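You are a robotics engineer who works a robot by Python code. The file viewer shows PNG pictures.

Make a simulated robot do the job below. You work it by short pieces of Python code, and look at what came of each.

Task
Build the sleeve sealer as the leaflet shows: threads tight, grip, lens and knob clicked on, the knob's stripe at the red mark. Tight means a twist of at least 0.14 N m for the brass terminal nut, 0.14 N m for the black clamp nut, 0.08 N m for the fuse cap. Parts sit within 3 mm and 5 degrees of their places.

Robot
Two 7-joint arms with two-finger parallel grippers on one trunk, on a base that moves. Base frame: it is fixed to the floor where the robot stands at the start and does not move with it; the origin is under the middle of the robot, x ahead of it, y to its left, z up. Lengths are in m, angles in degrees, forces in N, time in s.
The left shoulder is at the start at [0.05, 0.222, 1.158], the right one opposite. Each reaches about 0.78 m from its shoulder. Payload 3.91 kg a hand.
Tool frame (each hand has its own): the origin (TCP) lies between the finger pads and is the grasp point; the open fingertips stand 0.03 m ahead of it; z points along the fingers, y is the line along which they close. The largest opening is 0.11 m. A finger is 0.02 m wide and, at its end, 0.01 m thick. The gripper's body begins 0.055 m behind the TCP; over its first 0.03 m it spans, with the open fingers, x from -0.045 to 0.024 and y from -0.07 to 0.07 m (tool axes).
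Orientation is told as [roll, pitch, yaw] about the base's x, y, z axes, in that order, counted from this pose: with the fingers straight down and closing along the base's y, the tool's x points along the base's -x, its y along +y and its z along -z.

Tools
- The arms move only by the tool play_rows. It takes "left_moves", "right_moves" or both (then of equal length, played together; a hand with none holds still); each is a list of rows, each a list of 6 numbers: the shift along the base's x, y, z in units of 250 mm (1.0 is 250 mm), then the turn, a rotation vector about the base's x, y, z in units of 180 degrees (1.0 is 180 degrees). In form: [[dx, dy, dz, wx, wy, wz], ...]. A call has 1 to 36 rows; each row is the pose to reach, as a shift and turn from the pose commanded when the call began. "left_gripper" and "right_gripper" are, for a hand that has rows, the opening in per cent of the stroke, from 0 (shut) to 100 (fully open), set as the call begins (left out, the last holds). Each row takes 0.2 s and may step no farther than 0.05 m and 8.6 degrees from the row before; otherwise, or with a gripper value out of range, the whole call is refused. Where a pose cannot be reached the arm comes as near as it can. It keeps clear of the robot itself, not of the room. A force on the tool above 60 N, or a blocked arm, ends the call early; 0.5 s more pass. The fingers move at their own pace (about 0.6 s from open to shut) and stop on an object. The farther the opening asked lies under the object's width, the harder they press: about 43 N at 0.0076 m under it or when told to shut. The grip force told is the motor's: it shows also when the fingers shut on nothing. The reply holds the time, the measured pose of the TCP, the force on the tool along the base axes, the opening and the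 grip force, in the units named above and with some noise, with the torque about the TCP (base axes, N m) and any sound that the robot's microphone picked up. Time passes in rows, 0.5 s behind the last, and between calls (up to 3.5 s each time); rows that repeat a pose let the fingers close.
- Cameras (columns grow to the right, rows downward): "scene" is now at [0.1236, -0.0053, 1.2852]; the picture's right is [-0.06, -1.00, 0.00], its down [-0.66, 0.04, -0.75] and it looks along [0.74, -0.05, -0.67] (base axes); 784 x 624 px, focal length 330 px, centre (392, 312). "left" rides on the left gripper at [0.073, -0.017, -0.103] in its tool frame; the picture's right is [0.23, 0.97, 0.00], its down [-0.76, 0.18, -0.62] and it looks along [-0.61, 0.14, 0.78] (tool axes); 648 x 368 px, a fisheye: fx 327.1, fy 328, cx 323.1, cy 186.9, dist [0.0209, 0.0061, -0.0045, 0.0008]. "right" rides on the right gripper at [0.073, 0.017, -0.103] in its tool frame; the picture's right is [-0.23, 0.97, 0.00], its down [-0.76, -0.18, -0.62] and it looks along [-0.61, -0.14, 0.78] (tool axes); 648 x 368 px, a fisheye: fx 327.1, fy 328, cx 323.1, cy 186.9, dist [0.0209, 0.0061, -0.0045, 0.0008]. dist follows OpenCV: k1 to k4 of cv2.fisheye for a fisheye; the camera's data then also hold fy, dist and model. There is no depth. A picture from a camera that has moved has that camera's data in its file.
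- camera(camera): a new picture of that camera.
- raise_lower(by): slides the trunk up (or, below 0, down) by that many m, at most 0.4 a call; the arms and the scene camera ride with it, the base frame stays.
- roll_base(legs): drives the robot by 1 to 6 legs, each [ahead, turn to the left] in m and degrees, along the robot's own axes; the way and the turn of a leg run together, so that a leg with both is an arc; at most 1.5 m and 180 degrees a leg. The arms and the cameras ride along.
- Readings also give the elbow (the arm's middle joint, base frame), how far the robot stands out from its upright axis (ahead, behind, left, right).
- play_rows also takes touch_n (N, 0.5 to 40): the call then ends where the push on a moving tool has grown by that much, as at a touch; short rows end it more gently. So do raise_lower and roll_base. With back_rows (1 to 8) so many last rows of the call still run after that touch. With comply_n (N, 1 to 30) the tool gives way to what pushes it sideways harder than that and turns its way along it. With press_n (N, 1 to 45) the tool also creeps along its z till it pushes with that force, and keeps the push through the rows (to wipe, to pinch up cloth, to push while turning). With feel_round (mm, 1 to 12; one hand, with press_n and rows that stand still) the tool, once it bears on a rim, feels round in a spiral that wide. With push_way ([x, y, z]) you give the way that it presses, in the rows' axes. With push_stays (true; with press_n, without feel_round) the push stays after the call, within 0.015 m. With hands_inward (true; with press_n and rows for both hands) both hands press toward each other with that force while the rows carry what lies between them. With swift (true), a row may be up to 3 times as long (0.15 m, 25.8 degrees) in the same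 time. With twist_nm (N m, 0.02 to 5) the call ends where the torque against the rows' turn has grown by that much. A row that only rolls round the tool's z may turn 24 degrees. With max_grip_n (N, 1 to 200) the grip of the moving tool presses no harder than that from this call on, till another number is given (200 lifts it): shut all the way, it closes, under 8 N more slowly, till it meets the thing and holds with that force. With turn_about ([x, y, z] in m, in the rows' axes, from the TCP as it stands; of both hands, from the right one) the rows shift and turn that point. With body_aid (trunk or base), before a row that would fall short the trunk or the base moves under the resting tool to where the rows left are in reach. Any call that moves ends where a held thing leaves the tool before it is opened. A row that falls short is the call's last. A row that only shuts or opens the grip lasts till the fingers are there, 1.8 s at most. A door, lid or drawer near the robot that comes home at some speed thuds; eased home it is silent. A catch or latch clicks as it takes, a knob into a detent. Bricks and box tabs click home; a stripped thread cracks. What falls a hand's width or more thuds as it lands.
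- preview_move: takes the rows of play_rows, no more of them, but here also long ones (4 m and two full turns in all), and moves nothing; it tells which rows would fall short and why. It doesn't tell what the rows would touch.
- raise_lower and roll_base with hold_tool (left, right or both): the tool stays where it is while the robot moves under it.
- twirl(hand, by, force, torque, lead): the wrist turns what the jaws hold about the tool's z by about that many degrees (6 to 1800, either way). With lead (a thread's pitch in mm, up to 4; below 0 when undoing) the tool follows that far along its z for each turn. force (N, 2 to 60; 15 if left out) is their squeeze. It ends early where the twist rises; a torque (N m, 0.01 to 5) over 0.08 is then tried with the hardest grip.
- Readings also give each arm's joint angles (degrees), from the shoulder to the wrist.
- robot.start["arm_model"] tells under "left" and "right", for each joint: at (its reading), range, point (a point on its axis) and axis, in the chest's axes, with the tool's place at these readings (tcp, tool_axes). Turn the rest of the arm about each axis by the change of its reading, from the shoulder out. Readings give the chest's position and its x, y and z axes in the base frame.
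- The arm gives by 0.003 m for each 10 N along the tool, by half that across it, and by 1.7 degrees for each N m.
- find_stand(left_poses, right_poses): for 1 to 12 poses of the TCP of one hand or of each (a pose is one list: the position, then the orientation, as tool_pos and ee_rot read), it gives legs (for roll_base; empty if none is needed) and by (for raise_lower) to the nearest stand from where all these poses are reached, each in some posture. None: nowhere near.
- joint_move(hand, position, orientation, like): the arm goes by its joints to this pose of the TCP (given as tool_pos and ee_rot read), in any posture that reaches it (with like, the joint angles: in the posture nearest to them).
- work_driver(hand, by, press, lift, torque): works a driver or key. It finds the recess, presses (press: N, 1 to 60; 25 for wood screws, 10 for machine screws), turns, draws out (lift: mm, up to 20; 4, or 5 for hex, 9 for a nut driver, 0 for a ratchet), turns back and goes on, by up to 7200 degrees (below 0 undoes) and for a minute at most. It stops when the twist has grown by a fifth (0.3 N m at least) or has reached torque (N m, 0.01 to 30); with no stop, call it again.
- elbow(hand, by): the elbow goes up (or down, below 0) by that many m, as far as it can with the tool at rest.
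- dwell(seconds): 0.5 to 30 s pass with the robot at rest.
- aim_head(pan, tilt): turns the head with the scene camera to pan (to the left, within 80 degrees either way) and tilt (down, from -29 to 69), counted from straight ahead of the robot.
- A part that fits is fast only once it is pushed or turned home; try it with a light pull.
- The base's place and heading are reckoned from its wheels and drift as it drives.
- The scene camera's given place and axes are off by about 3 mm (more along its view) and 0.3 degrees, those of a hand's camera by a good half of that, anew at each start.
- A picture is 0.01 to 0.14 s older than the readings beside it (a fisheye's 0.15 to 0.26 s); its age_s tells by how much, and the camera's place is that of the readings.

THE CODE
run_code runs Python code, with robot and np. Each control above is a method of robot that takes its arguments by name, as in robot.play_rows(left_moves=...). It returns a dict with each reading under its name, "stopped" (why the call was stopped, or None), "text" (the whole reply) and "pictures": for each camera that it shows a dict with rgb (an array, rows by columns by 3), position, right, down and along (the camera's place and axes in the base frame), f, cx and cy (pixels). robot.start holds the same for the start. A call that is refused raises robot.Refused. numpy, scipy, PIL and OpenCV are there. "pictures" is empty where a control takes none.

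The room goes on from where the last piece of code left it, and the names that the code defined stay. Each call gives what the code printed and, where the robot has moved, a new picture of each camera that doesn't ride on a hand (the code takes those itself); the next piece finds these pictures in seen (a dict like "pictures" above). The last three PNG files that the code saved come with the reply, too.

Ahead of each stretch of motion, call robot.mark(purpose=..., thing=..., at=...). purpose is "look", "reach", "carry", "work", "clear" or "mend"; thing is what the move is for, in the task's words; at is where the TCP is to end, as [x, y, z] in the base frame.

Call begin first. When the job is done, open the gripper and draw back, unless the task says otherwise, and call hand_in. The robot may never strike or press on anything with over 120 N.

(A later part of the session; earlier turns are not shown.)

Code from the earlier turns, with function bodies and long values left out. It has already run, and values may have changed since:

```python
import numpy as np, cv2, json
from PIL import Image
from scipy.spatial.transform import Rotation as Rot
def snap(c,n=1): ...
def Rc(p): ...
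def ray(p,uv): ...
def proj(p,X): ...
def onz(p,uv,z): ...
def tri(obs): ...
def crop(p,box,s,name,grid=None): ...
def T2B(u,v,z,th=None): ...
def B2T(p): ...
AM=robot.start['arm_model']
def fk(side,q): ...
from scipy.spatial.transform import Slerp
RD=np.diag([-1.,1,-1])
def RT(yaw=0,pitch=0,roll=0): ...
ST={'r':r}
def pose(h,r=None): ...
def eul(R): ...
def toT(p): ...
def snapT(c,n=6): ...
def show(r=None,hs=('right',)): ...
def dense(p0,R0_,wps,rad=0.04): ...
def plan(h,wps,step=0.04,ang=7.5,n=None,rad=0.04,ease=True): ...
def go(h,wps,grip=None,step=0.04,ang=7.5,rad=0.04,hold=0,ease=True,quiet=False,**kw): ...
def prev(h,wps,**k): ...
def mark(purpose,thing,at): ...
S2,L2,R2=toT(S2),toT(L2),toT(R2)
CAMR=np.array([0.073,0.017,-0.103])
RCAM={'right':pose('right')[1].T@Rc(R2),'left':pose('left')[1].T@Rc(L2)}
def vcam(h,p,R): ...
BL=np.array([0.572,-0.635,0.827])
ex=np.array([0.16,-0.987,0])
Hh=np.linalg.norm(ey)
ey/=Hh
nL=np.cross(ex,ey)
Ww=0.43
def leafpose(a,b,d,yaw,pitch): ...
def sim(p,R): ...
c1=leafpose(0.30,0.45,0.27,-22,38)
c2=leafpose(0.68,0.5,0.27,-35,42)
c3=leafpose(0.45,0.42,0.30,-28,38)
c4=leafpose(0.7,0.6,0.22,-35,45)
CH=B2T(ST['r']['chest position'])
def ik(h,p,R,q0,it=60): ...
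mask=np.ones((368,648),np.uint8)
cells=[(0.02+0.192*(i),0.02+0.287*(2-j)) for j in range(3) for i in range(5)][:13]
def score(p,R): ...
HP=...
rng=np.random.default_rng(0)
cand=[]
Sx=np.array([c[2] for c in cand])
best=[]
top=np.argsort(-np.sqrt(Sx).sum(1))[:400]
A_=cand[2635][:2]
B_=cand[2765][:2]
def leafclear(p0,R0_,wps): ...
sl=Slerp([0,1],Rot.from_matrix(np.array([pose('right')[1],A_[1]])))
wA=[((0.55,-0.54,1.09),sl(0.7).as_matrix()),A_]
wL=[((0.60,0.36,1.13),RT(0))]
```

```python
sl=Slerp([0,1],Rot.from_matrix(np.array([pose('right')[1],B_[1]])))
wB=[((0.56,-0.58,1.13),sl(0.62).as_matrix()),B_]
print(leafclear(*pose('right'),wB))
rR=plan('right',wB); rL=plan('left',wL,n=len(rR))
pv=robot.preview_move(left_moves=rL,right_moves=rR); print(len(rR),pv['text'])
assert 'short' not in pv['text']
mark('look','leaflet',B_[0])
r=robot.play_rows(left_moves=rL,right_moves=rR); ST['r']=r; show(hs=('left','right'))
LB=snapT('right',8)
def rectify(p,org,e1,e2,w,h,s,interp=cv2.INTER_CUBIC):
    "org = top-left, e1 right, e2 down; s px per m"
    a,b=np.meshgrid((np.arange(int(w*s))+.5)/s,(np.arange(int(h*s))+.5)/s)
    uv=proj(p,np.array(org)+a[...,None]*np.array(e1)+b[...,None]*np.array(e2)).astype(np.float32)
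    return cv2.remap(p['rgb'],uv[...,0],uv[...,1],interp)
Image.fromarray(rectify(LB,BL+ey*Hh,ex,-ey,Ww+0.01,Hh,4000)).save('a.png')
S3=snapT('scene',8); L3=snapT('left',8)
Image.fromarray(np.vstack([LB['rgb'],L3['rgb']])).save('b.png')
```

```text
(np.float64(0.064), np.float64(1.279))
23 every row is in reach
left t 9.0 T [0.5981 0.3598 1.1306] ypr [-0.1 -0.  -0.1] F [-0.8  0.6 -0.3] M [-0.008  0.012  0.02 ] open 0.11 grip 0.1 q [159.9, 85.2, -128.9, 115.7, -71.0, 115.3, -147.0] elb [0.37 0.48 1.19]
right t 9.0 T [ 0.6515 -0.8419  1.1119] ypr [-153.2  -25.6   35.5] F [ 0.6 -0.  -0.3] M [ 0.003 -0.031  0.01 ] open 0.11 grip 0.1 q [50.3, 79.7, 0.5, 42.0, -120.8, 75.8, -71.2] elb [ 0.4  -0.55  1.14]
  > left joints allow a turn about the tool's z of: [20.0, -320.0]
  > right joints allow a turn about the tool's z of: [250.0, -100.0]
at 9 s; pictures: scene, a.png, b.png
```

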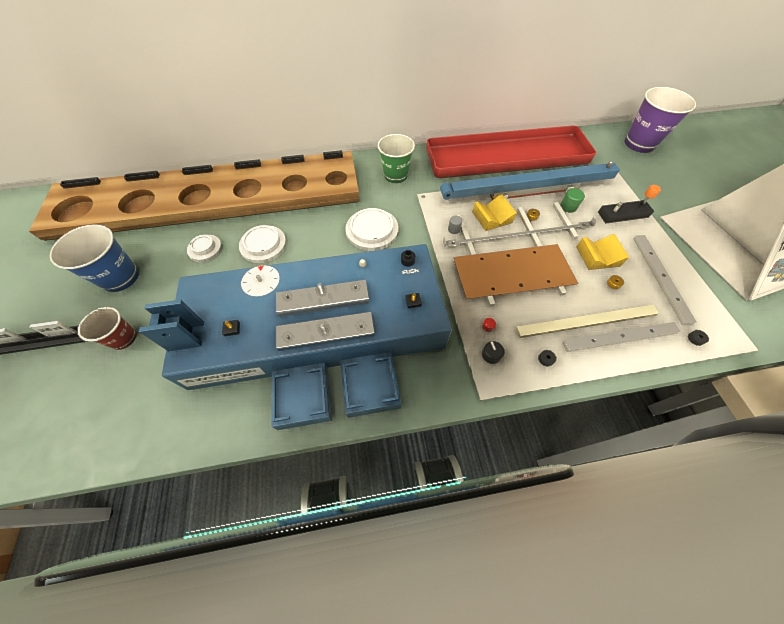

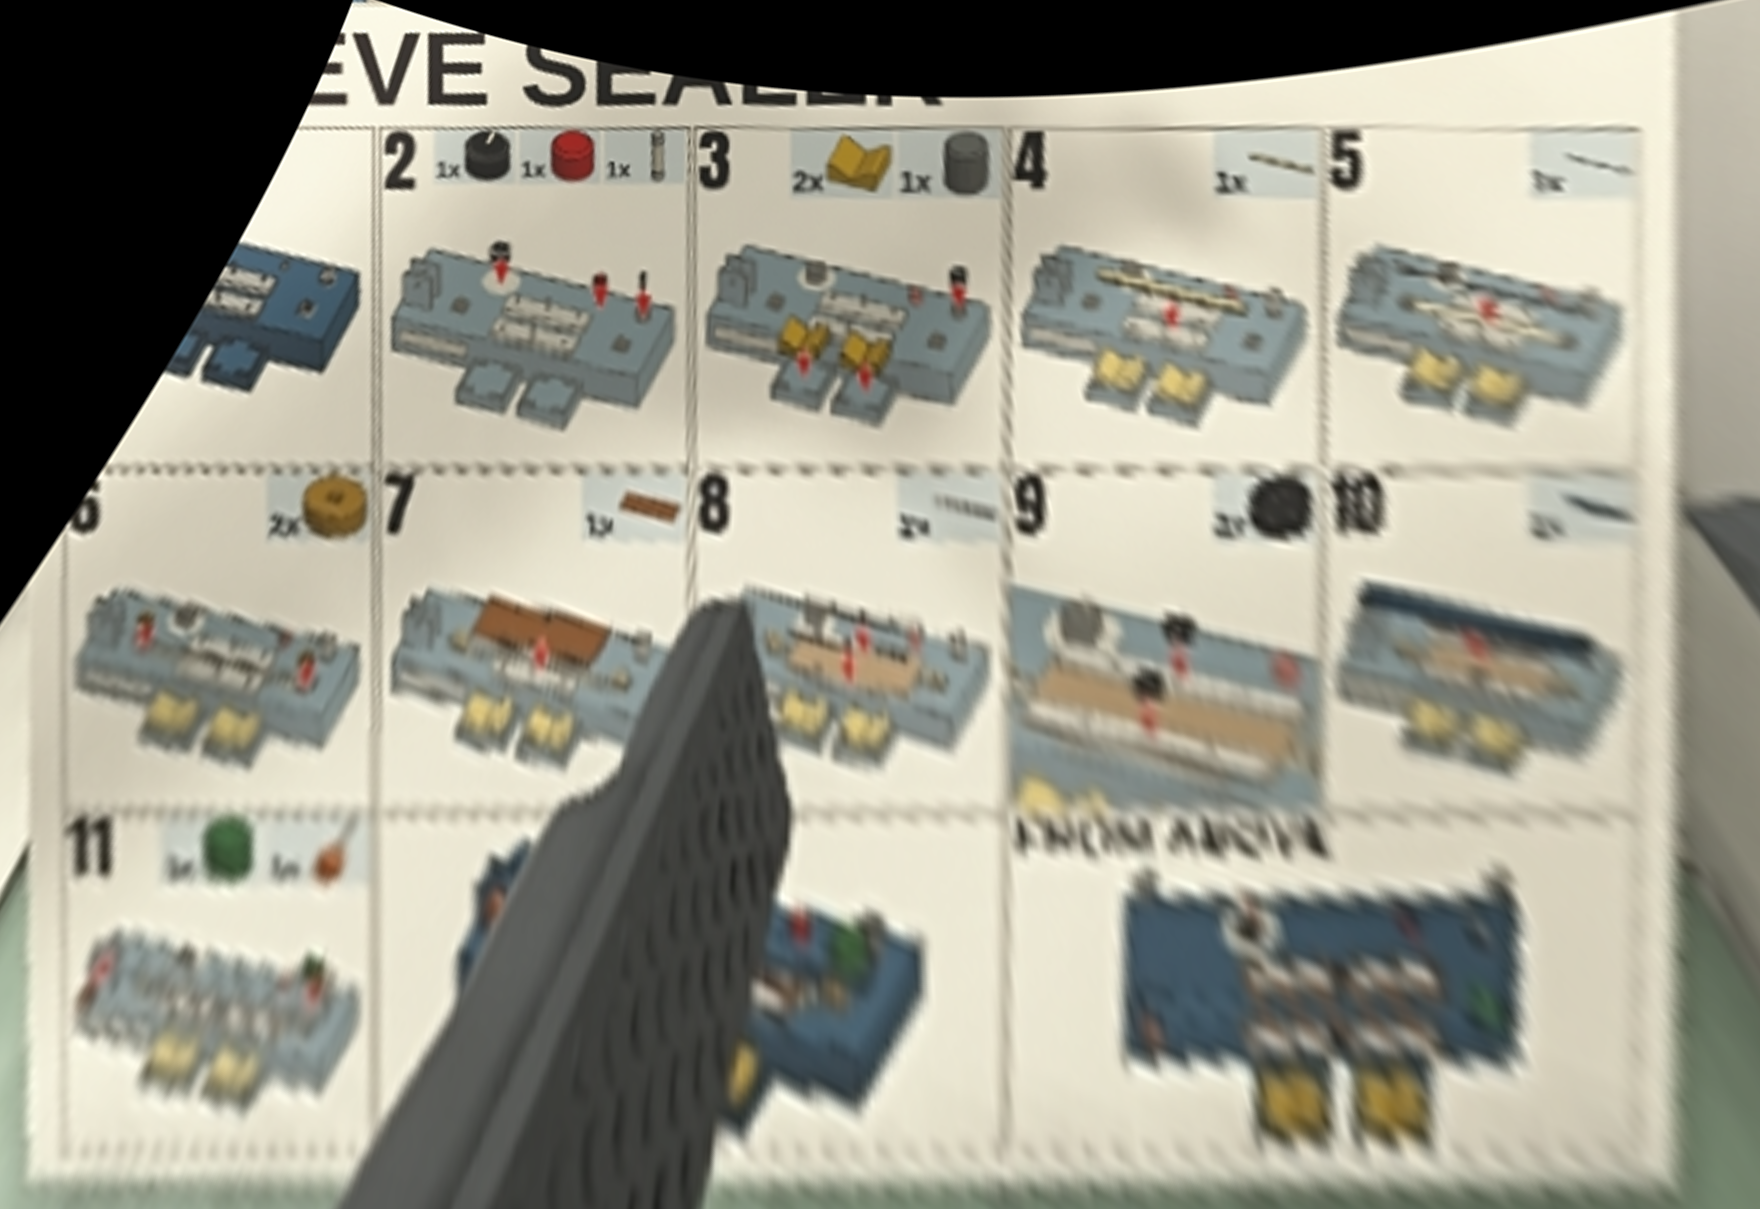

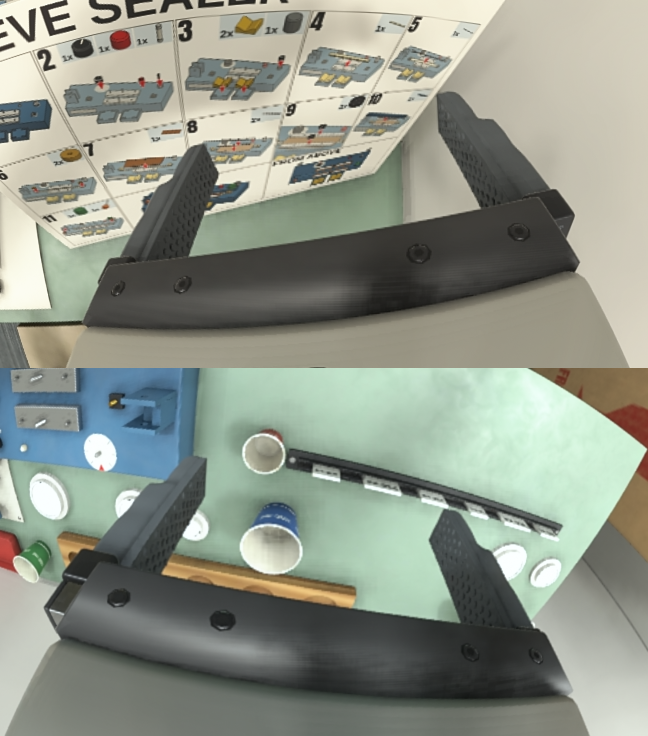

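```python
Image.fromarray(rectify(LB,BL+ey*(Hh-0.03)+ex*0.09,ex,-ey,0.165,0.09,10000,cv2.INTER_LANCZOS4)).save('a.png')
Image.fromarray(rectify(LB,BL+ey*(Hh-0.03)+ex*0.25,ex,-ey,0.165,0.27,6000,cv2.INTER_LANCZOS4)).save('b.png')
crop(L3,(0,0,210,120),7,'c.png',20)
pv=robot.preview_move(right_moves=plan('right',[A_])); print(pv)
```

```text
{'stopped': None, 'text': 'every row is in reach', 'every row is in reach': '', 'pictures': {}}
at 9 s; pictures: scene, a.png, b.png, c.png
```

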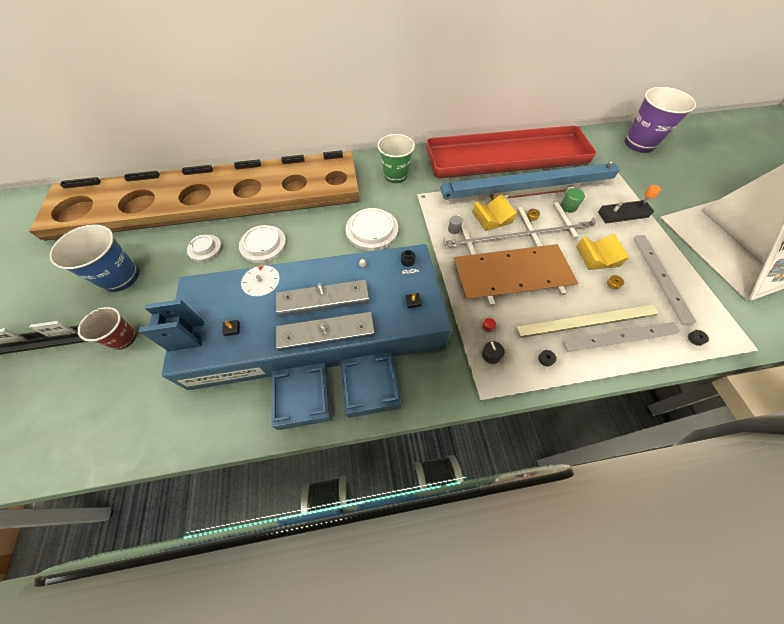

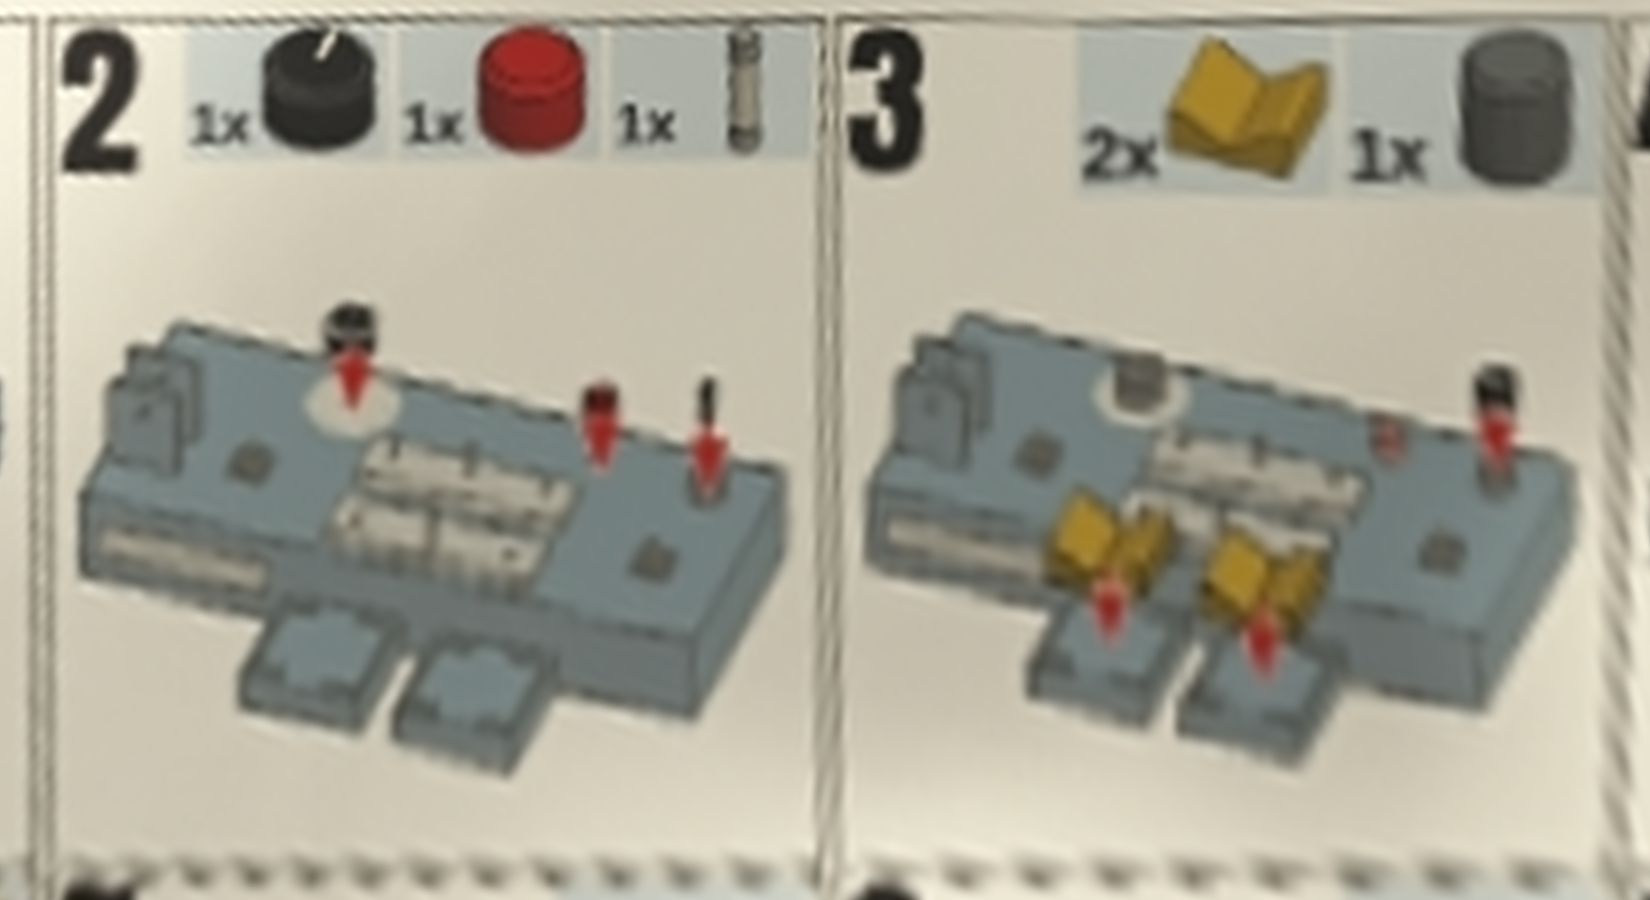

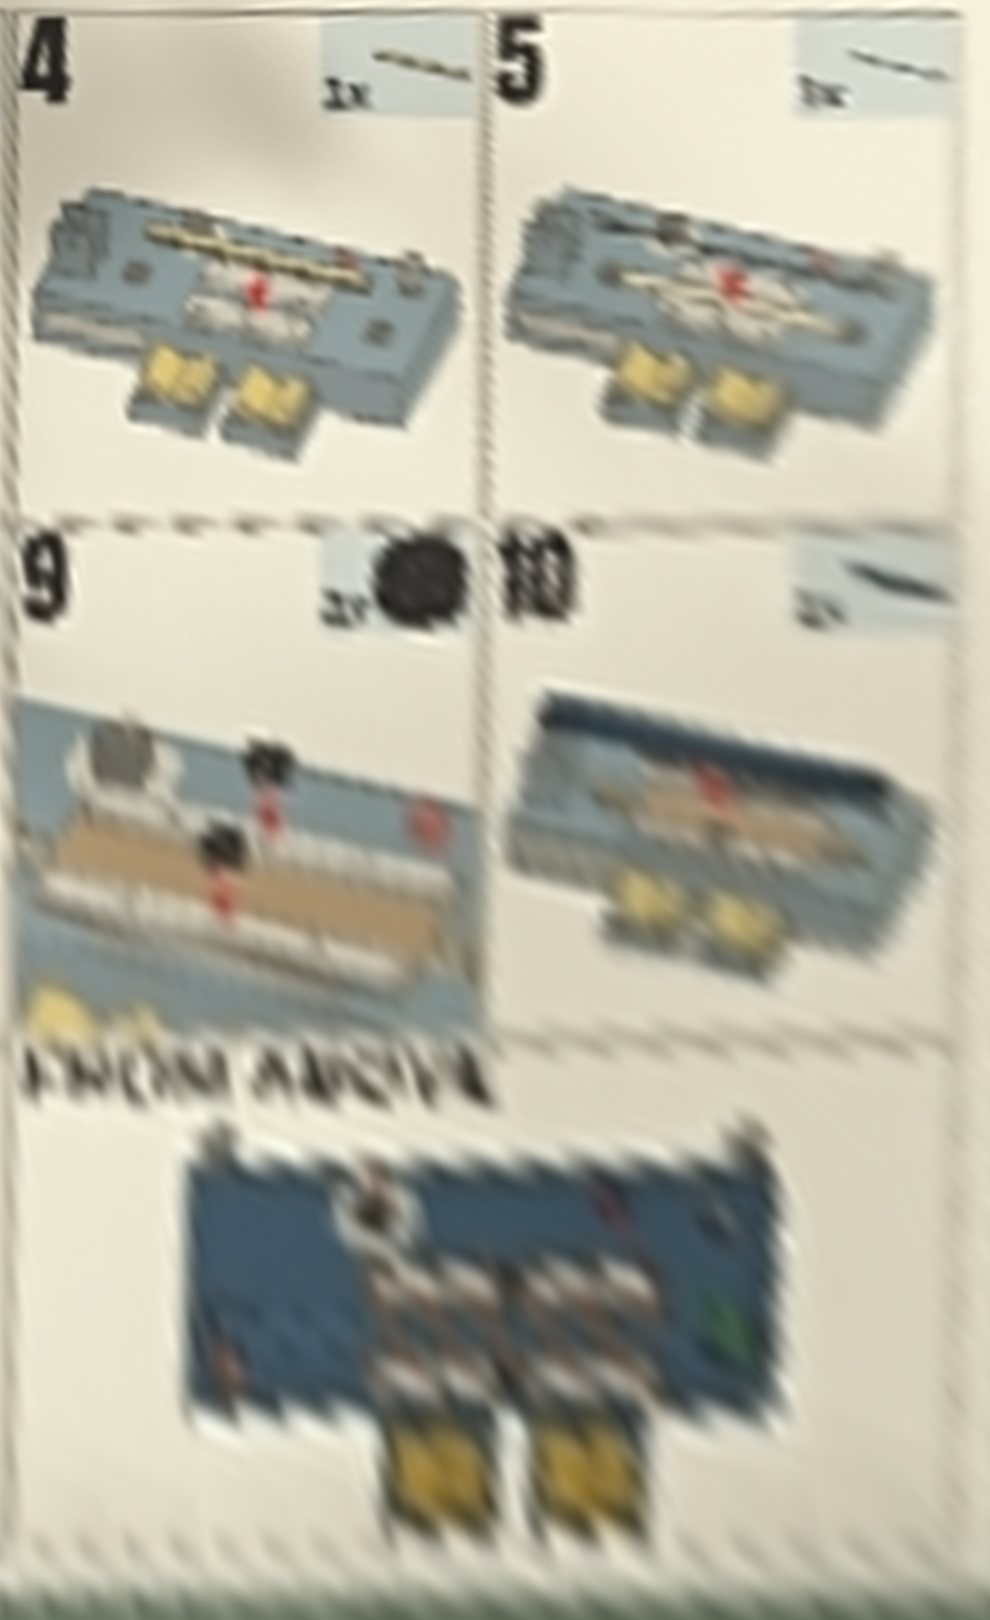

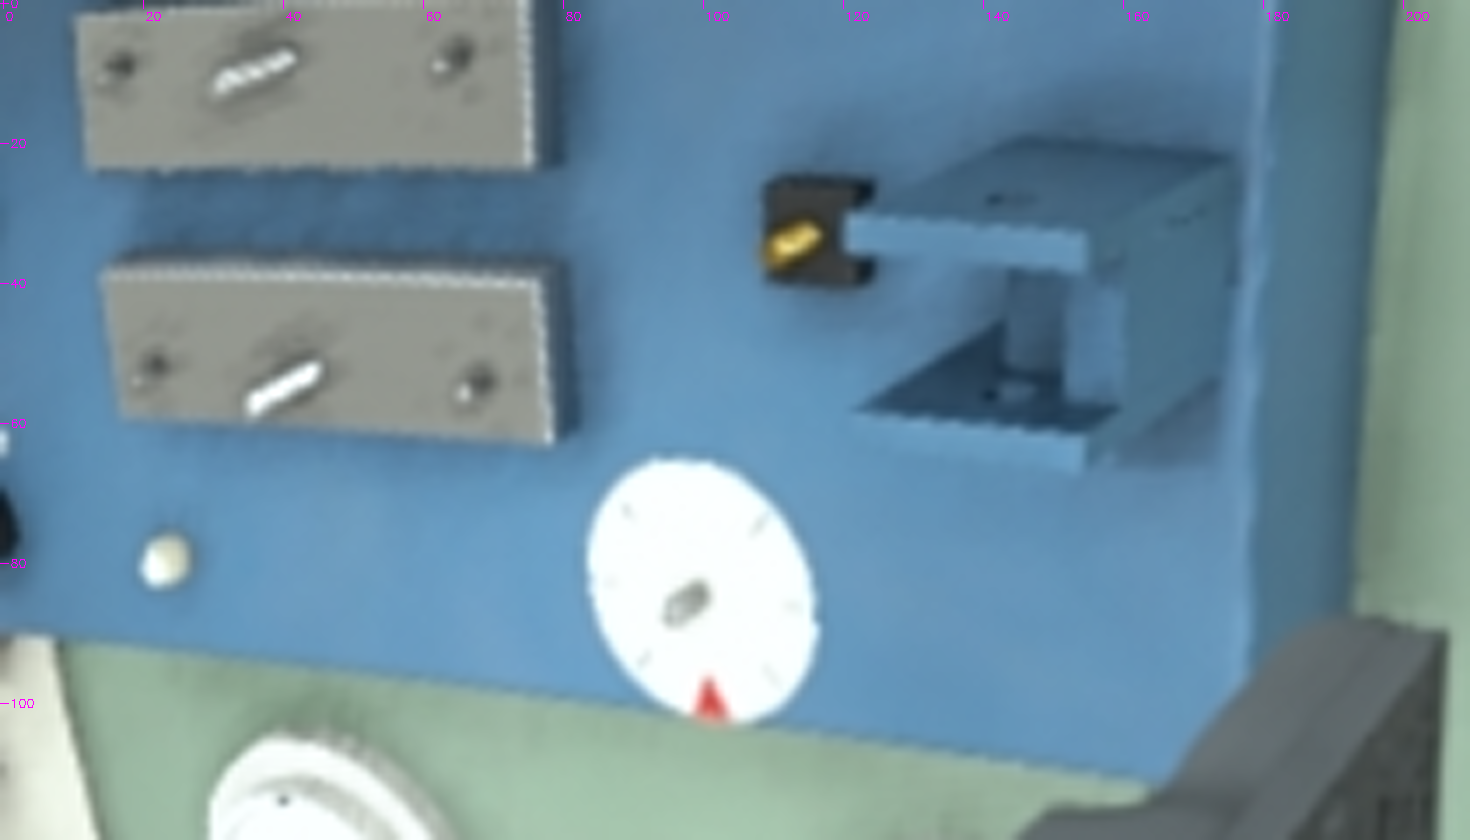

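```python
def simq(h,q0,p0,R0_,wps,N=40):
    X,Rs=dense(p0,R0_,wps); q=np.array(q0,float); out=[]
    for i in np.linspace(0,len(X)-1,N).astype(int):
        q,e,pts=ik(h,X[i],Rs[int(i)].as_matrix(),q,20); out.append((q.copy(),e,pts[3]))
    return out
o=simq('right',AM['right']['at'],np.array([0.6054,-0.2931,1.0876]),RT(0),wB); print(o[-1])
o=simq('left',AM['left']['at'],np.array([0.6282,0.0441,1.2144]),RT(0),wL); print(o[-1])
cells=[(0.02+0.192*(i),0.02+0.287*(2-j)) for j in range(3) for i in range(5)]
cand=[]
for k in range(20000):
    R=Rot.from_euler('zyz',[rng.uniform(-150,-30),-rng.uniform(15,65),rng.uniform(-50,25)],degrees=True).as_matrix()@RD
    view=R@np.array([-np.sin(np.radians(22)),-0.05,np.cos(np.radians(22))])
    c=BL+ex*rng.uniform(0.1,0.7)*Ww+ey*rng.uniform(0.05,0.4)*Hh-view*rng.uniform(0.2,0.33); p=c-R@CAMR
    W=p+HP@R.T
    if ((W-BL)@nL).min()<0.045 or (W[:,2][W[:,0]<0.48]<1.05).any() or W[:,2].min()<0.9 or W[-1,2]<1.14: continue
    if np.linalg.norm(W[-1]-CH-np.array([0.05,-0.222,0]))>0.56: continue
    s=score(p,R)
    if (s[10:13]>0).all(): cand.append((p,R,s,W[-1]))
cand.sort(key=lambda c:-(c[2][10:13].sum()+0.5*c[2][13:].sum()+0.3*c[2][5:10].sum()))
for c in cand[:6]:
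    o=simq('right',ST['r']['right_joint angles'],*pose('right'),[c[:2]],10)
    print(c[0].round(3),eul(c[1]).round(0),c[2][5:].round(1),'wrist',c[3].round(2),'elb',o[-1][2].round(2),o[-1][0].round(0))
```

```text
(array([  2.81808444,  96.84134632,   6.17628118,  42.81506963,
       -79.85812116,  59.77248717, -68.0454529 ]), np.float64(0.0002255172547974342), array([ 0.3634642 , -0.5518867 ,  1.19727741]))
(array([ 163.54105475,   84.6616405 , -133.35443195,  115.28731534,
        -71.14491082,  111.        , -147.69691151]), np.float64(0.021490451632417543), array([0.37064805, 0.48270212, 1.19521506]))
[ 0.598 -0.805  1.055] [-153.  -20.   26.] [1.2 1.2 1.1 0.9 0.7 0.8 0.8 0.7 0.7 0. ] wrist [ 0.51 -0.76  1.22] elb [ 0.37 -0.54  1.08] [   8.   71.   49.   59. -130.   91.  -73.]
[ 0.59  -0.813  1.071] [-150.  -25.   23.] [1.1 1.1 1.1 0.9 0.7 0.8 0.8 0.8 0.7 0. ] wrist [ 0.49 -0.79  1.23] elb [ 0.37 -0.55  1.11] [  16.   77.   43.   47. -122.   93.  -80.]
[ 0.595 -0.815  1.068] [-155.  -21.   25.] [1.1 1.1 1.1 0.9 0.7 0.8 0.8 0.7 0.7 0. ] wrist [ 0.5  -0.77  1.23] elb [ 0.37 -0.55  1.1 ] [  12.   74.   45.   54. -128.   91.  -72.]
[ 0.58  -0.771  1.028] [-130.   -6.   52.] [0.  0.  1.  0.7 0.  1.2 1.  0.8 0.6 0.5] wrist [ 0.46 -0.68  1.14] elb [ 0.33 -0.49  0.98] [  -8.   48.   68.   90. -134.   79.  -96.]
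[ 0.601 -0.784  1.073] [-141.  -15.   39.] [1.2 1.1 0.9 0.7 0.  0.8 0.8 0.7 0.6 0.5] wrist [ 0.5  -0.72  1.22] elb [ 0.36 -0.53  1.04] [   2.   64.   59.   76. -134.   91.  -80.]
[ 0.6   -0.808  1.044] [-156.  -21.   26.] [1.2 1.3 0.  0.9 0.7 0.8 0.8 0.8 0.7 0. ] wrist [ 0.51 -0.76  1.2 ] elb [ 0.37 -0.54  1.07] [   7.   70.   49.   60. -130.   89.  -70.]
at 9 s; pictures: none, as the robot has not moved
```

```python
C_=cand[3][:2]
mark('look','leaflet',C_[0])
r=robot.elbow(hand='right',by=0.12); ST['r']=r; show()
o=simq('right',ST['r']['right_joint angles'],*pose('right'),[C_],10); print(o[-1], leafclear(*pose('right'),[C_]))
if o[-1][2][2]>1.2:
    go('right',[C_])
    LC=snapT('right',8)
    Image.fromarray(rectify(LC,BL+ey*0.185,ex,-ey,0.26,0.185,6000,cv2.INTER_LANCZOS4)).save('a.png')
    Image.fromarray(LC['rgb']).save('b.png')
```

```text
right t 12.3 T [ 0.6507 -0.841   1.1128] ypr [-153.3  -25.7   35.6] F [-0.5  0.5 -0.7] M [-0.012 -0.008  0.02 ] open 0.11 grip 0.1 q [57.0, 85.7, -22.3, 42.5, -105.7, 69.9, -68.5] elb [ 0.38 -0.55  1.16]
  > right hand out of reach, approached as far as the arm can: row 1
(array([ 48.71068469, 121.02858045, -77.97437536,  89.8539715 ,
       -74.34905102,  14.90884132, -75.18930591]), np.float64(2.9607942345495476e-05), array([ 0.24552625, -0.52182024,  1.25198495])) (np.float64(0.064), np.float64(1.145))
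right t 14.0 T [ 0.5792 -0.7717  1.0279] ypr [-130.    -5.9   51.8] F [-0.1  0.5 -0.4] M [ 0.008 -0.012 -0.02 ] open 0.11 grip 0.1 q [49.9, 120.9, -78.5, 89.8, -74.9, 15.2, -75.5] elb [ 0.24 -0.52  1.25]
  > right joints allow a turn about the tool's z of: [360.0, -100.0]
at 14 s; pictures: scene, a.png, b.png
```

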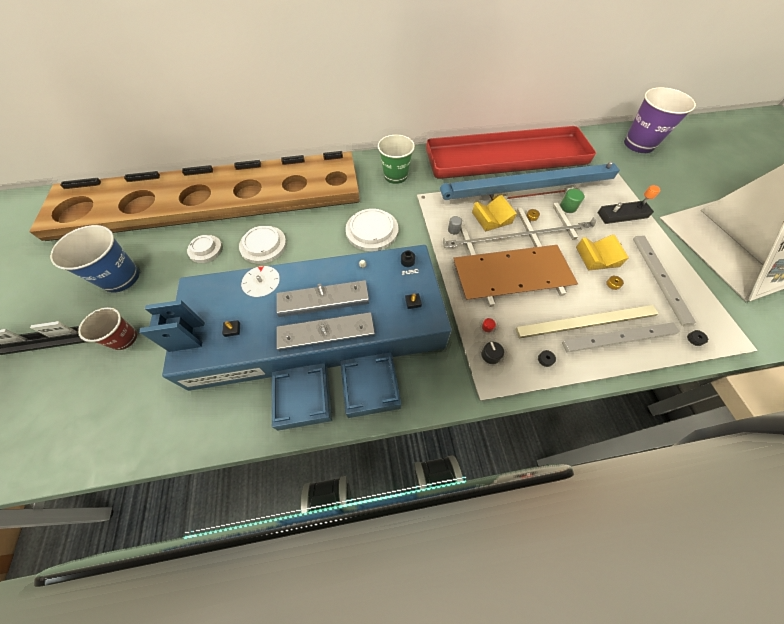

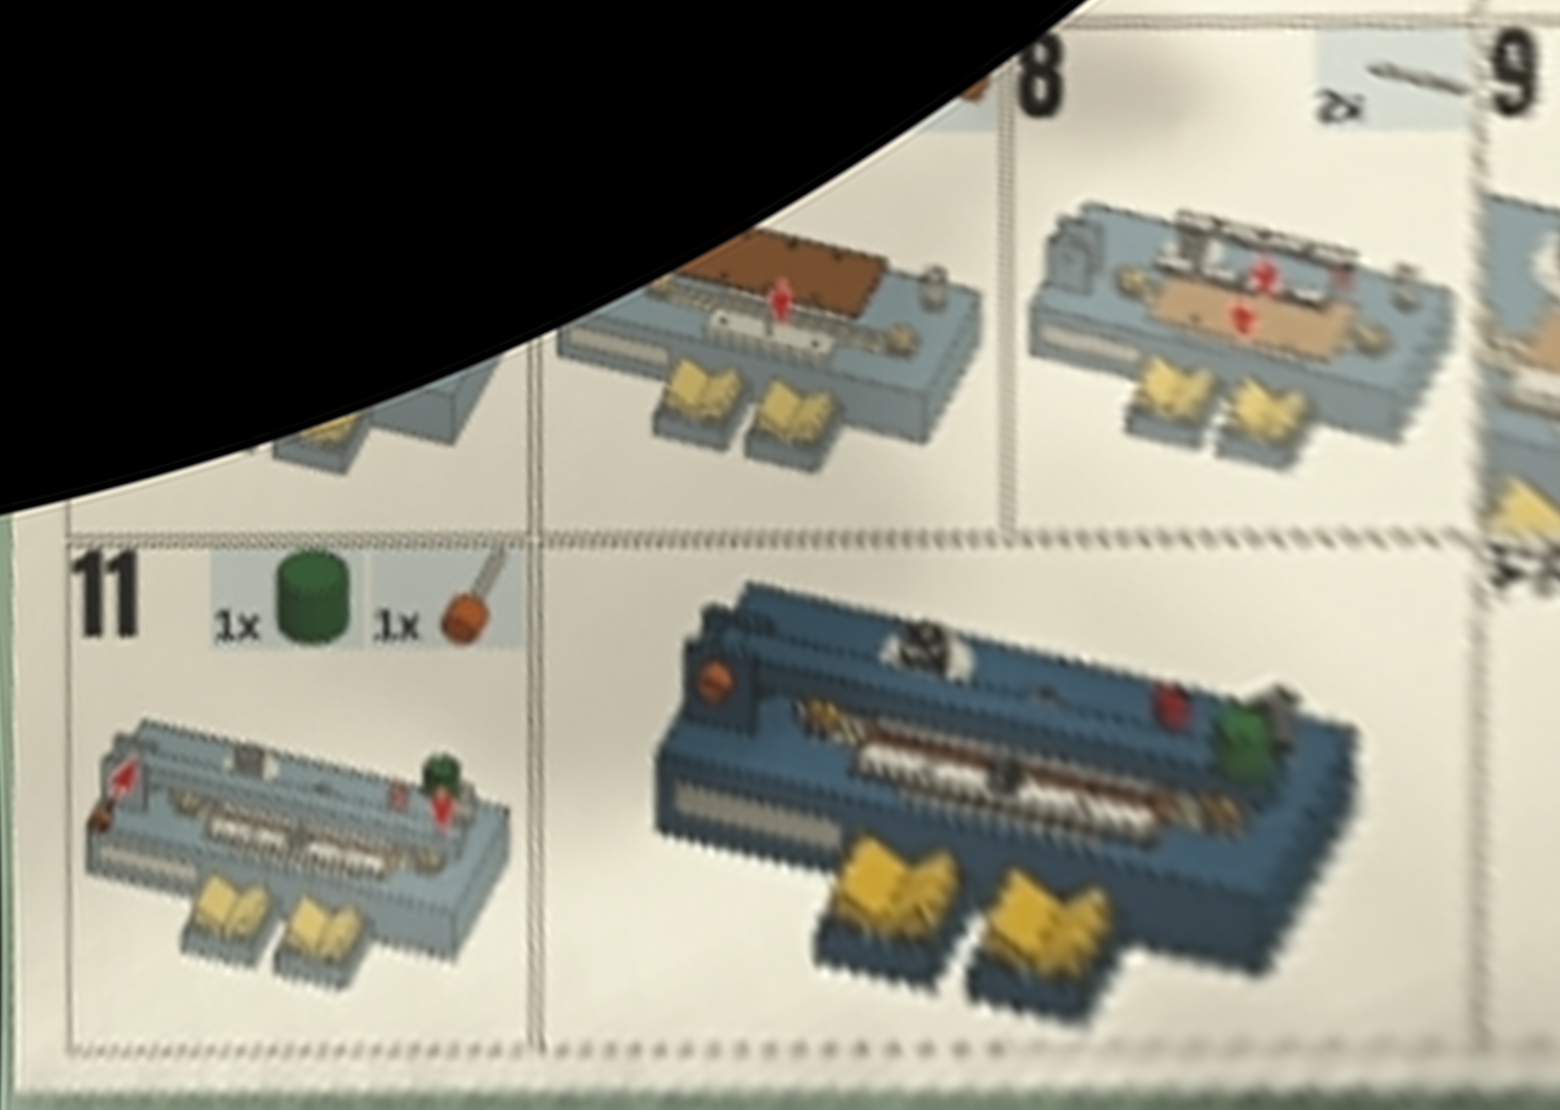

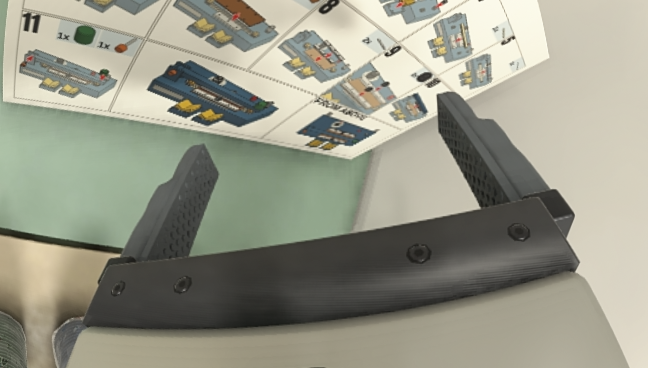

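```python
for p in (LB,LC): print(p['tool'][1].T@(p['position']-p['tool'][0]), Rot.from_matrix(RCAM['right'].T@p['tool'][1].T@Rc(p)).as_rotvec(degrees=True))
sl=Slerp([0,1],Rot.from_matrix(np.array([pose('right')[1],RT(-180)])))
w=[((0.555,-0.56,1.06),sl(0.5).as_matrix()),((0.60,-0.36,0.99),RT(-180))]
print(leafclear(*pose('right'),w)); o=simq('right',ST['r']['right_joint angles'],*pose('right'),w,10); print(o[-1])
mark('reach','knob',(0.555,-0.211,0.86))
go('right',w)
P1=snapT('right',8); S4=snapT('scene',4)
crop(P1,(0,0,648,260),2.5,'a.png',20)
```

```text
[ 0.07209015  0.01674234 -0.10172076] [ 0.07218865 -0.067122   -0.19123451]
[ 0.07390898  0.01636519 -0.10373396] [ 0.1117472   0.03071704 -0.00180609]
(np.float64(0.084), np.float64(1.145))
(array([-10.43753179, 134.9378559 ,  -5.90053113, 131.82301931,
       -62.57368027,  49.39106734,  33.40003168]), np.float64(1.9903234653556327e-05), array([ 0.4028224 , -0.46881963,  1.36043064]))
right t 17.2 T [ 0.6012 -0.3598  0.9895] ypr [-179.9   -0.    -0.2] F [ 0.1 -1.  -0.2] M [-0.01   0.002  0.03 ] open 0.11 grip 0.0 q [-10.8, 112.2, 5.6, 131.9, -77.0, 71.3, 42.7] elb [ 0.39 -0.53  1.27]
  > right joints allow a turn about the tool's z of: [150.0, -210.0]
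at 17 s; pictures: scene, a.png
```

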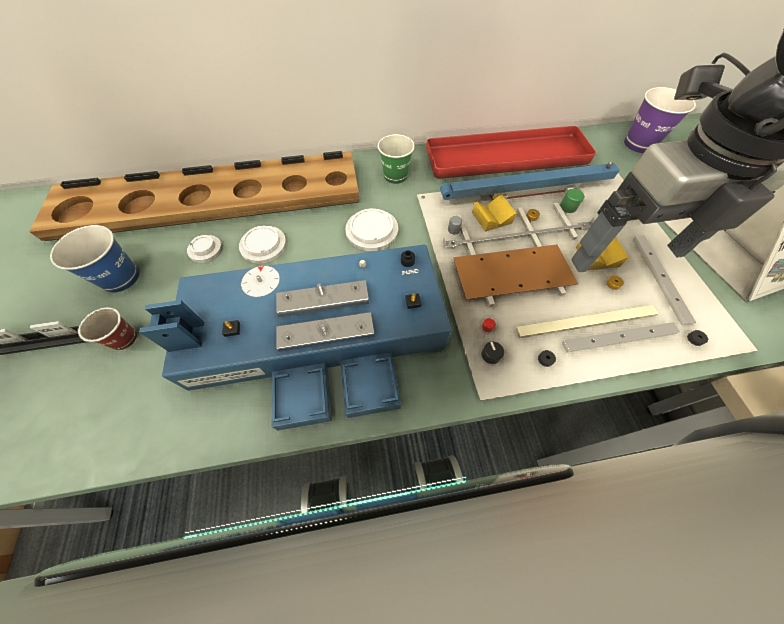

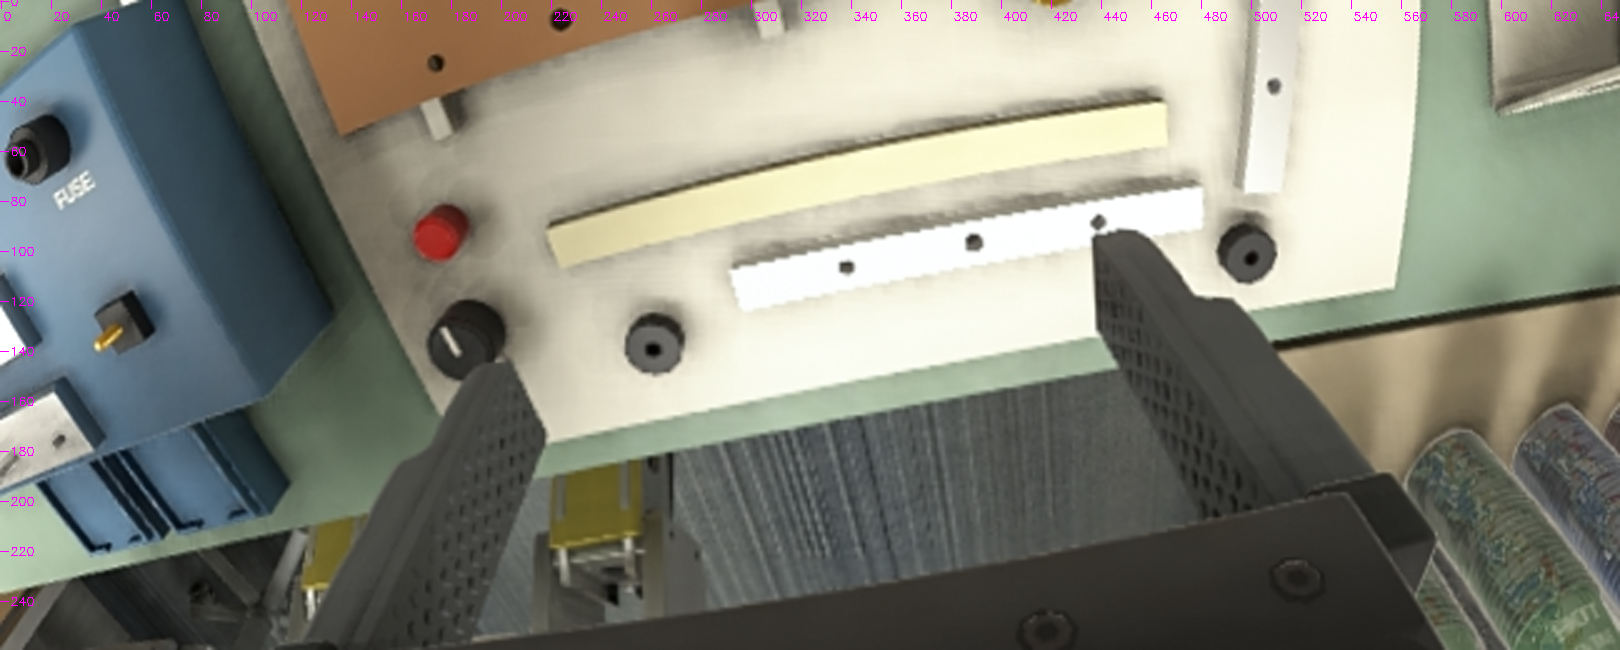

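```python
def top(p,u0,u1,v0,v1,z,s=8000,grid=0.01,name=None,marks=None):
    "top-down view: up = +u, left = +v"
    im=rectify(p,(u1,v1,z),(0,-1,0),(-1,0,0),v1-v0,u1-u0,s).copy()
    if grid:
        for u in np.arange(np.ceil(u0/grid-1e-6)*grid,u1,grid):
            y=int((u1-u)*s); cv2.line(im,(0,y),(10,y),(255,0,255),1); cv2.putText(im,'%.0f'%(u*1000),(11,y+4),0,0.4,(255,0,255),1)
        for v in np.arange(np.ceil(v0/grid-1e-6)*grid,v1,grid):
            x=int((v1-v)*s); cv2.line(im,(x,0),(x,10),(255,0,255),1); cv2.putText(im,'%.0f'%(v*1000),(x-12,22),0,0.4,(255,0,255),1)
    for m in (marks or []):
        c=(int(round((v1-m[1])*s-.5)),int(round((u1-m[0])*s-.5))); cv2.drawMarker(im,c,(0,255,0),cv2.MARKER_CROSS,9,1)
        if len(m)>2 and m[2]: cv2.circle(im,c,int(m[2]*s),(0,255,0),1)
    if name: Image.fromarray(im).save(name)
    return im
def blob(p,uv,r=4,sign=-1,thr=0.35):
    g=p['rgb'].astype(float).mean(2); uv=np.array(uv,float)
    for it in range(4):
        a=np.arange(-r,r+.01,.25); xx,yy=np.meshgrid(a+uv[0],a+uv[1])
        v=cv2.remap(g.astype(np.float32),xx.astype(np.float32),yy.astype(np.float32),cv2.INTER_LINEAR)
        rr=np.hypot(xx-uv[0],yy-uv[1]); bg=np.median(v[(rr>r-1)&(rr<=r)])
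        d=sign*(v-bg)*(rr<=r); w=np.clip(d-thr*d.max(),0,None); w=np.minimum(w,0.35*d.max())
        uv=np.array([(w*xx).sum(),(w*yy).sum()])/w.sum()
    return uv
ims=[top(p,0.49,0.91,-0.60,-0.17,0.829,1900,0.02) for p in (S3,R2,P1,L2)]
Image.fromarray(np.vstack([np.hstack(ims[:2]),np.hstack(ims[2:])])).save('a.png')
```

```text
at 17 s; pictures: a.png
```

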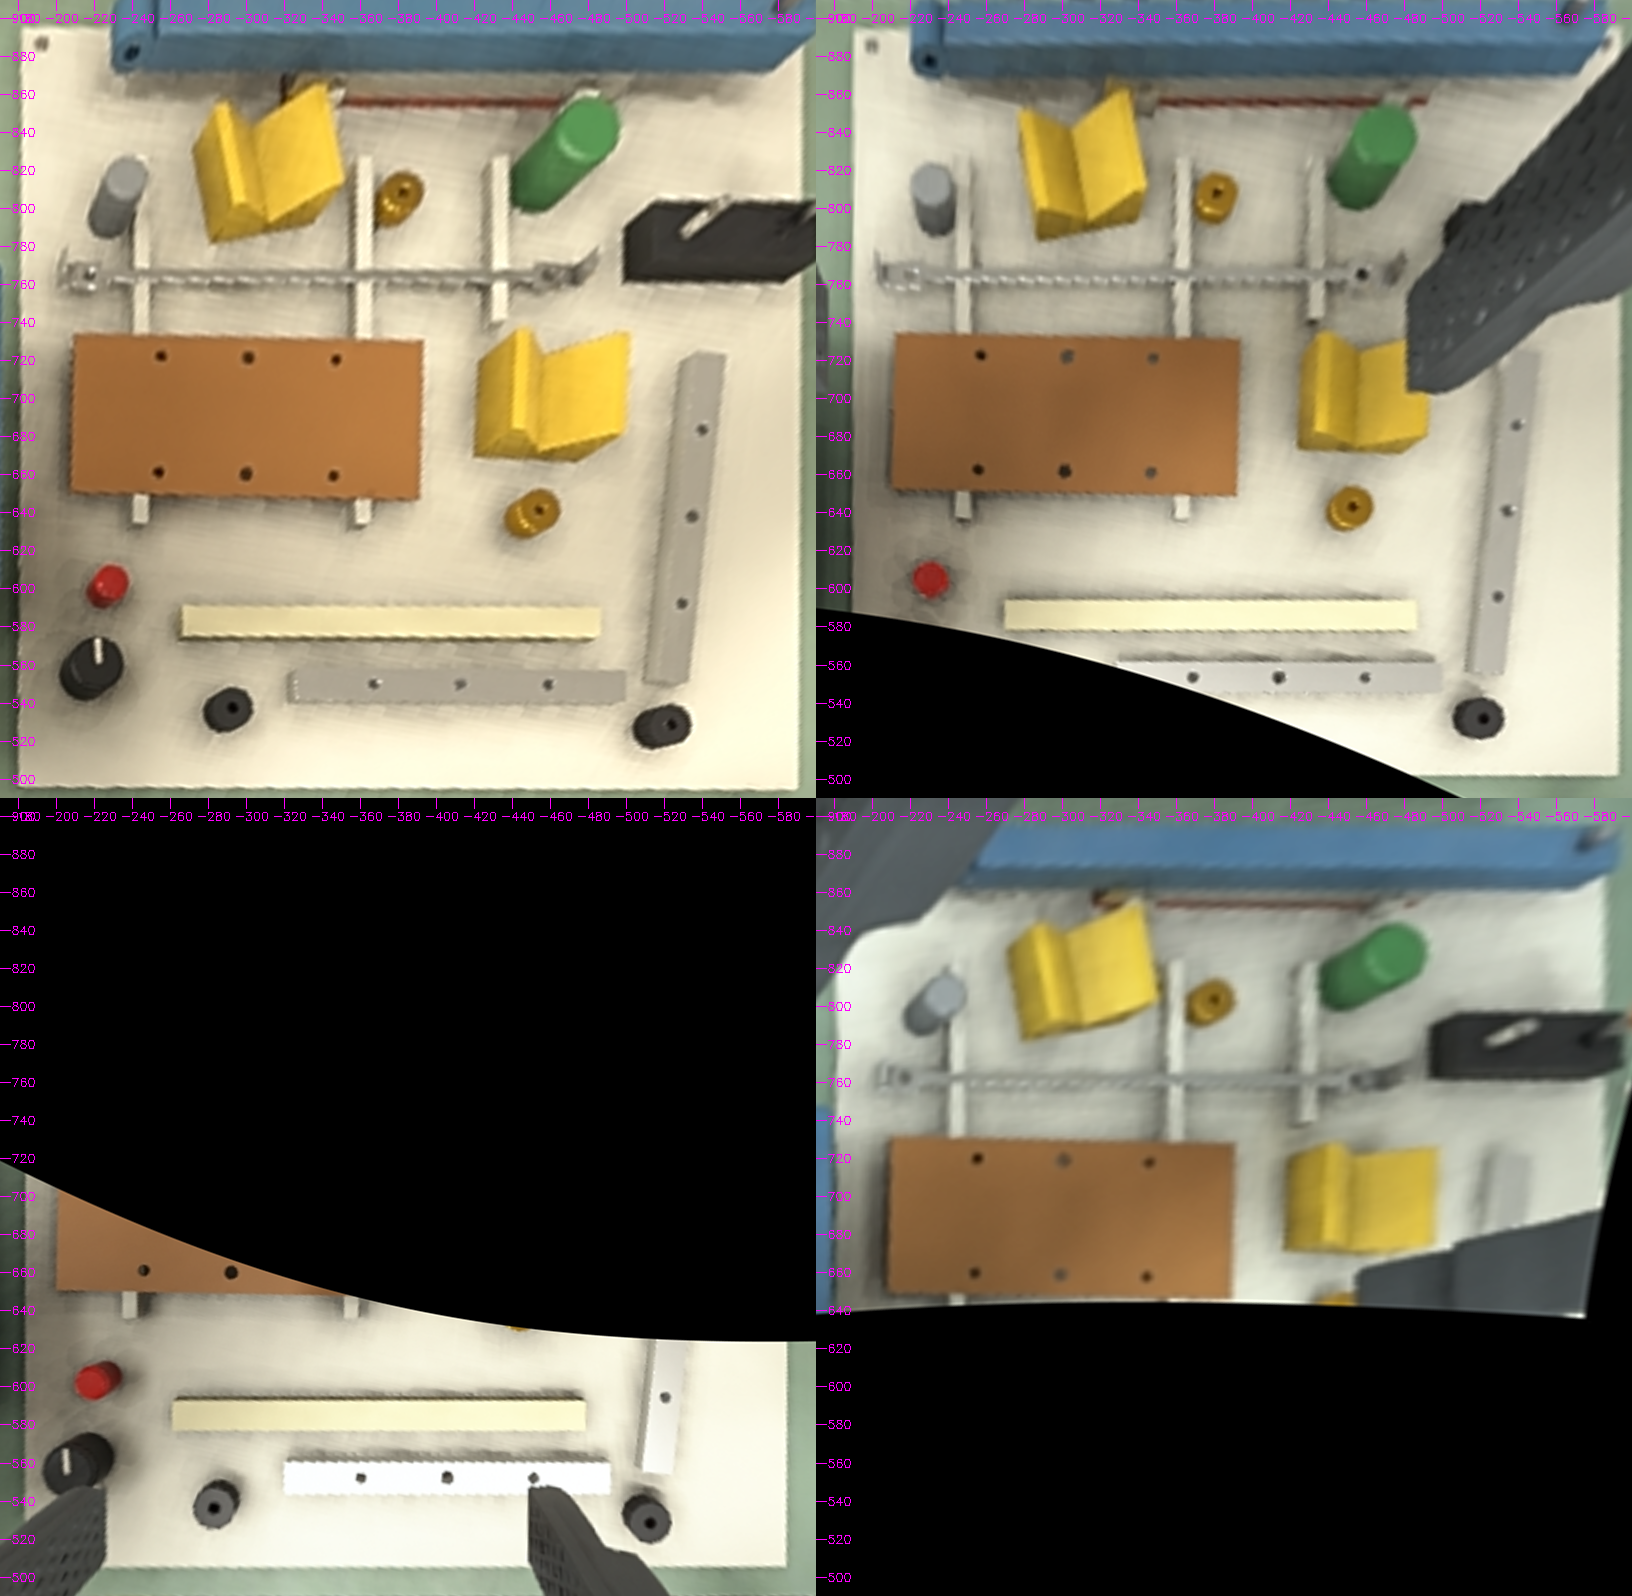

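```python
from scipy.optimize import least_squares
IM={'S3':S3,'R2':R2,'P1':P1,'L2':L2,'L3':L3,'S4':S4}
R2['cam']='right';L2['cam']='left'
OBS=[]
def addc(im,name,xy,tile,r=4.0,sign=-1,ref=True):
    x=xy[0]-tile[0]*816; y=xy[1]-tile[1]*798
    X=np.array([0.91-(y+.5)/1900,-0.17-(x+.5)/1900,0.829]); uv=proj(IM[im],X)
    uv2=blob(IM[im],uv,r,sign) if ref else uv
    OBS.append((im,name,uv2)); return np.round(uv2-uv,1)
D={'S3':((0,0),dict(sh1=(160,356),sh2=(248,357),sh3=(336,359),sh4=(158,472),sh5=(246,474),sh6=(334,475),b1a=(374,684),b1c=(548,685),b2a=(702,429),b2b=(692,516),b2c=(682,603),n1=(233,708),n2=(672,724),br1=(540,510),br2=(403,192),armh=(130,53),el2=None)),
'R2':((1,0),dict(sh1=(980,354),sh2=(1067,356),sh3=(1153,358),sh4=(978,469),sh5=(1065,471),sh6=(1151,472),b1a=(1193,678),b1b=(1279,678),b1c=(1365,678),b2a=(1516,425),b2b=(1507,511),b2c=(1498,597),n2=(1484,718),br1=(1353,507),br2=(1217,192),armh=(930,61))),
'P1':((0,1),dict(sh4=(144,1270),sh5=(231,1272),b1a=(361,1478),b1b=(447,1477),b1c=(533,1477),b2c=(665,1397),n1=(214,1508),n2=(650,1523))),
'L2':((1,1),dict(sh1=(977,1158),sh2=(1063,1160),sh3=(1149,1162),sh4=(975,1273),sh5=(1061,1275),sh6=(1147,1277),br2=(1214,999)))}
for im,(tile,d) in D.items():
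    print(im,{k:addc(im,k,xy,tile,r=(5 if im=='P1' else 3.3)).tolist() for k,xy in d.items() if xy})
ims=[top(p,0.49,0.73,-0.17,0.23,0.885,2000,0.02) for p in (S3,R2,P1,L2,L3)]
ims.append(ims[0]*0)
Image.fromarray(np.vstack([np.hstack(ims[:2]),np.hstack(ims[2:4]),np.hstack(ims[4:])])).save('a.png')
```

```text
S3 {'sh1': [0.2, -0.1], 'sh2': [0.1, 0.1], 'sh3': [-0.0, 0.1], 'sh4': [0.1, -0.0], 'sh5': [-0.1, -0.0], 'sh6': [-0.2, 0.2], 'b1a': [-0.4, 0.1], 'b1c': [-0.3, -0.2], 'b2a': [0.1, 0.1], 'b2b': [-0.0, 0.0], 'b2c': [-0.1, 0.1], 'n1': [-0.4, -0.2], 'n2': [-0.1, 0.1], 'br1': [-0.4, 0.1], 'br2': [-0.1, 0.1], 'armh': [0.4, -0.1]}
R2 {'sh1': [-0.2, -0.3], 'sh2': [0.1, 0.0], 'sh3': [0.0, 0.2], 'sh4': [0.1, -0.2], 'sh5': [0.3, -0.1], 'sh6': [0.2, 0.0], 'b1a': [0.4, 0.4], 'b1b': [0.5, 0.0], 'b1c': [0.3, 0.2], 'b2a': [-0.0, -0.1], 'b2b': [0.2, -0.0], 'b2c': [0.2, 0.2], 'n2': [0.1, -0.3], 'br1': [0.3, 0.2], 'br2': [0.1, -0.3], 'armh': [0.2, -0.0]}
P1 {'sh4': [0.2, -0.0], 'sh5': [-0.1, 0.1], 'b1a': [-0.4, -0.3], 'b1b': [-0.0, -0.0], 'b1c': [0.0, 0.7], 'b2c': [-0.1, -0.0], 'n1': [-0.3, -0.1], 'n2': [-0.1, -0.1]}
L2 {'sh1': [0.0, -0.0], 'sh2': [-0.3, 0.0], 'sh3': [-0.0, -0.1], 'sh4': [0.2, 0.1], 'sh5': [0.3, 0.3], 'sh6': [0.2, 0.2], 'br2': [-0.0, -0.0]}
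at 17 s; pictures: a.png
```

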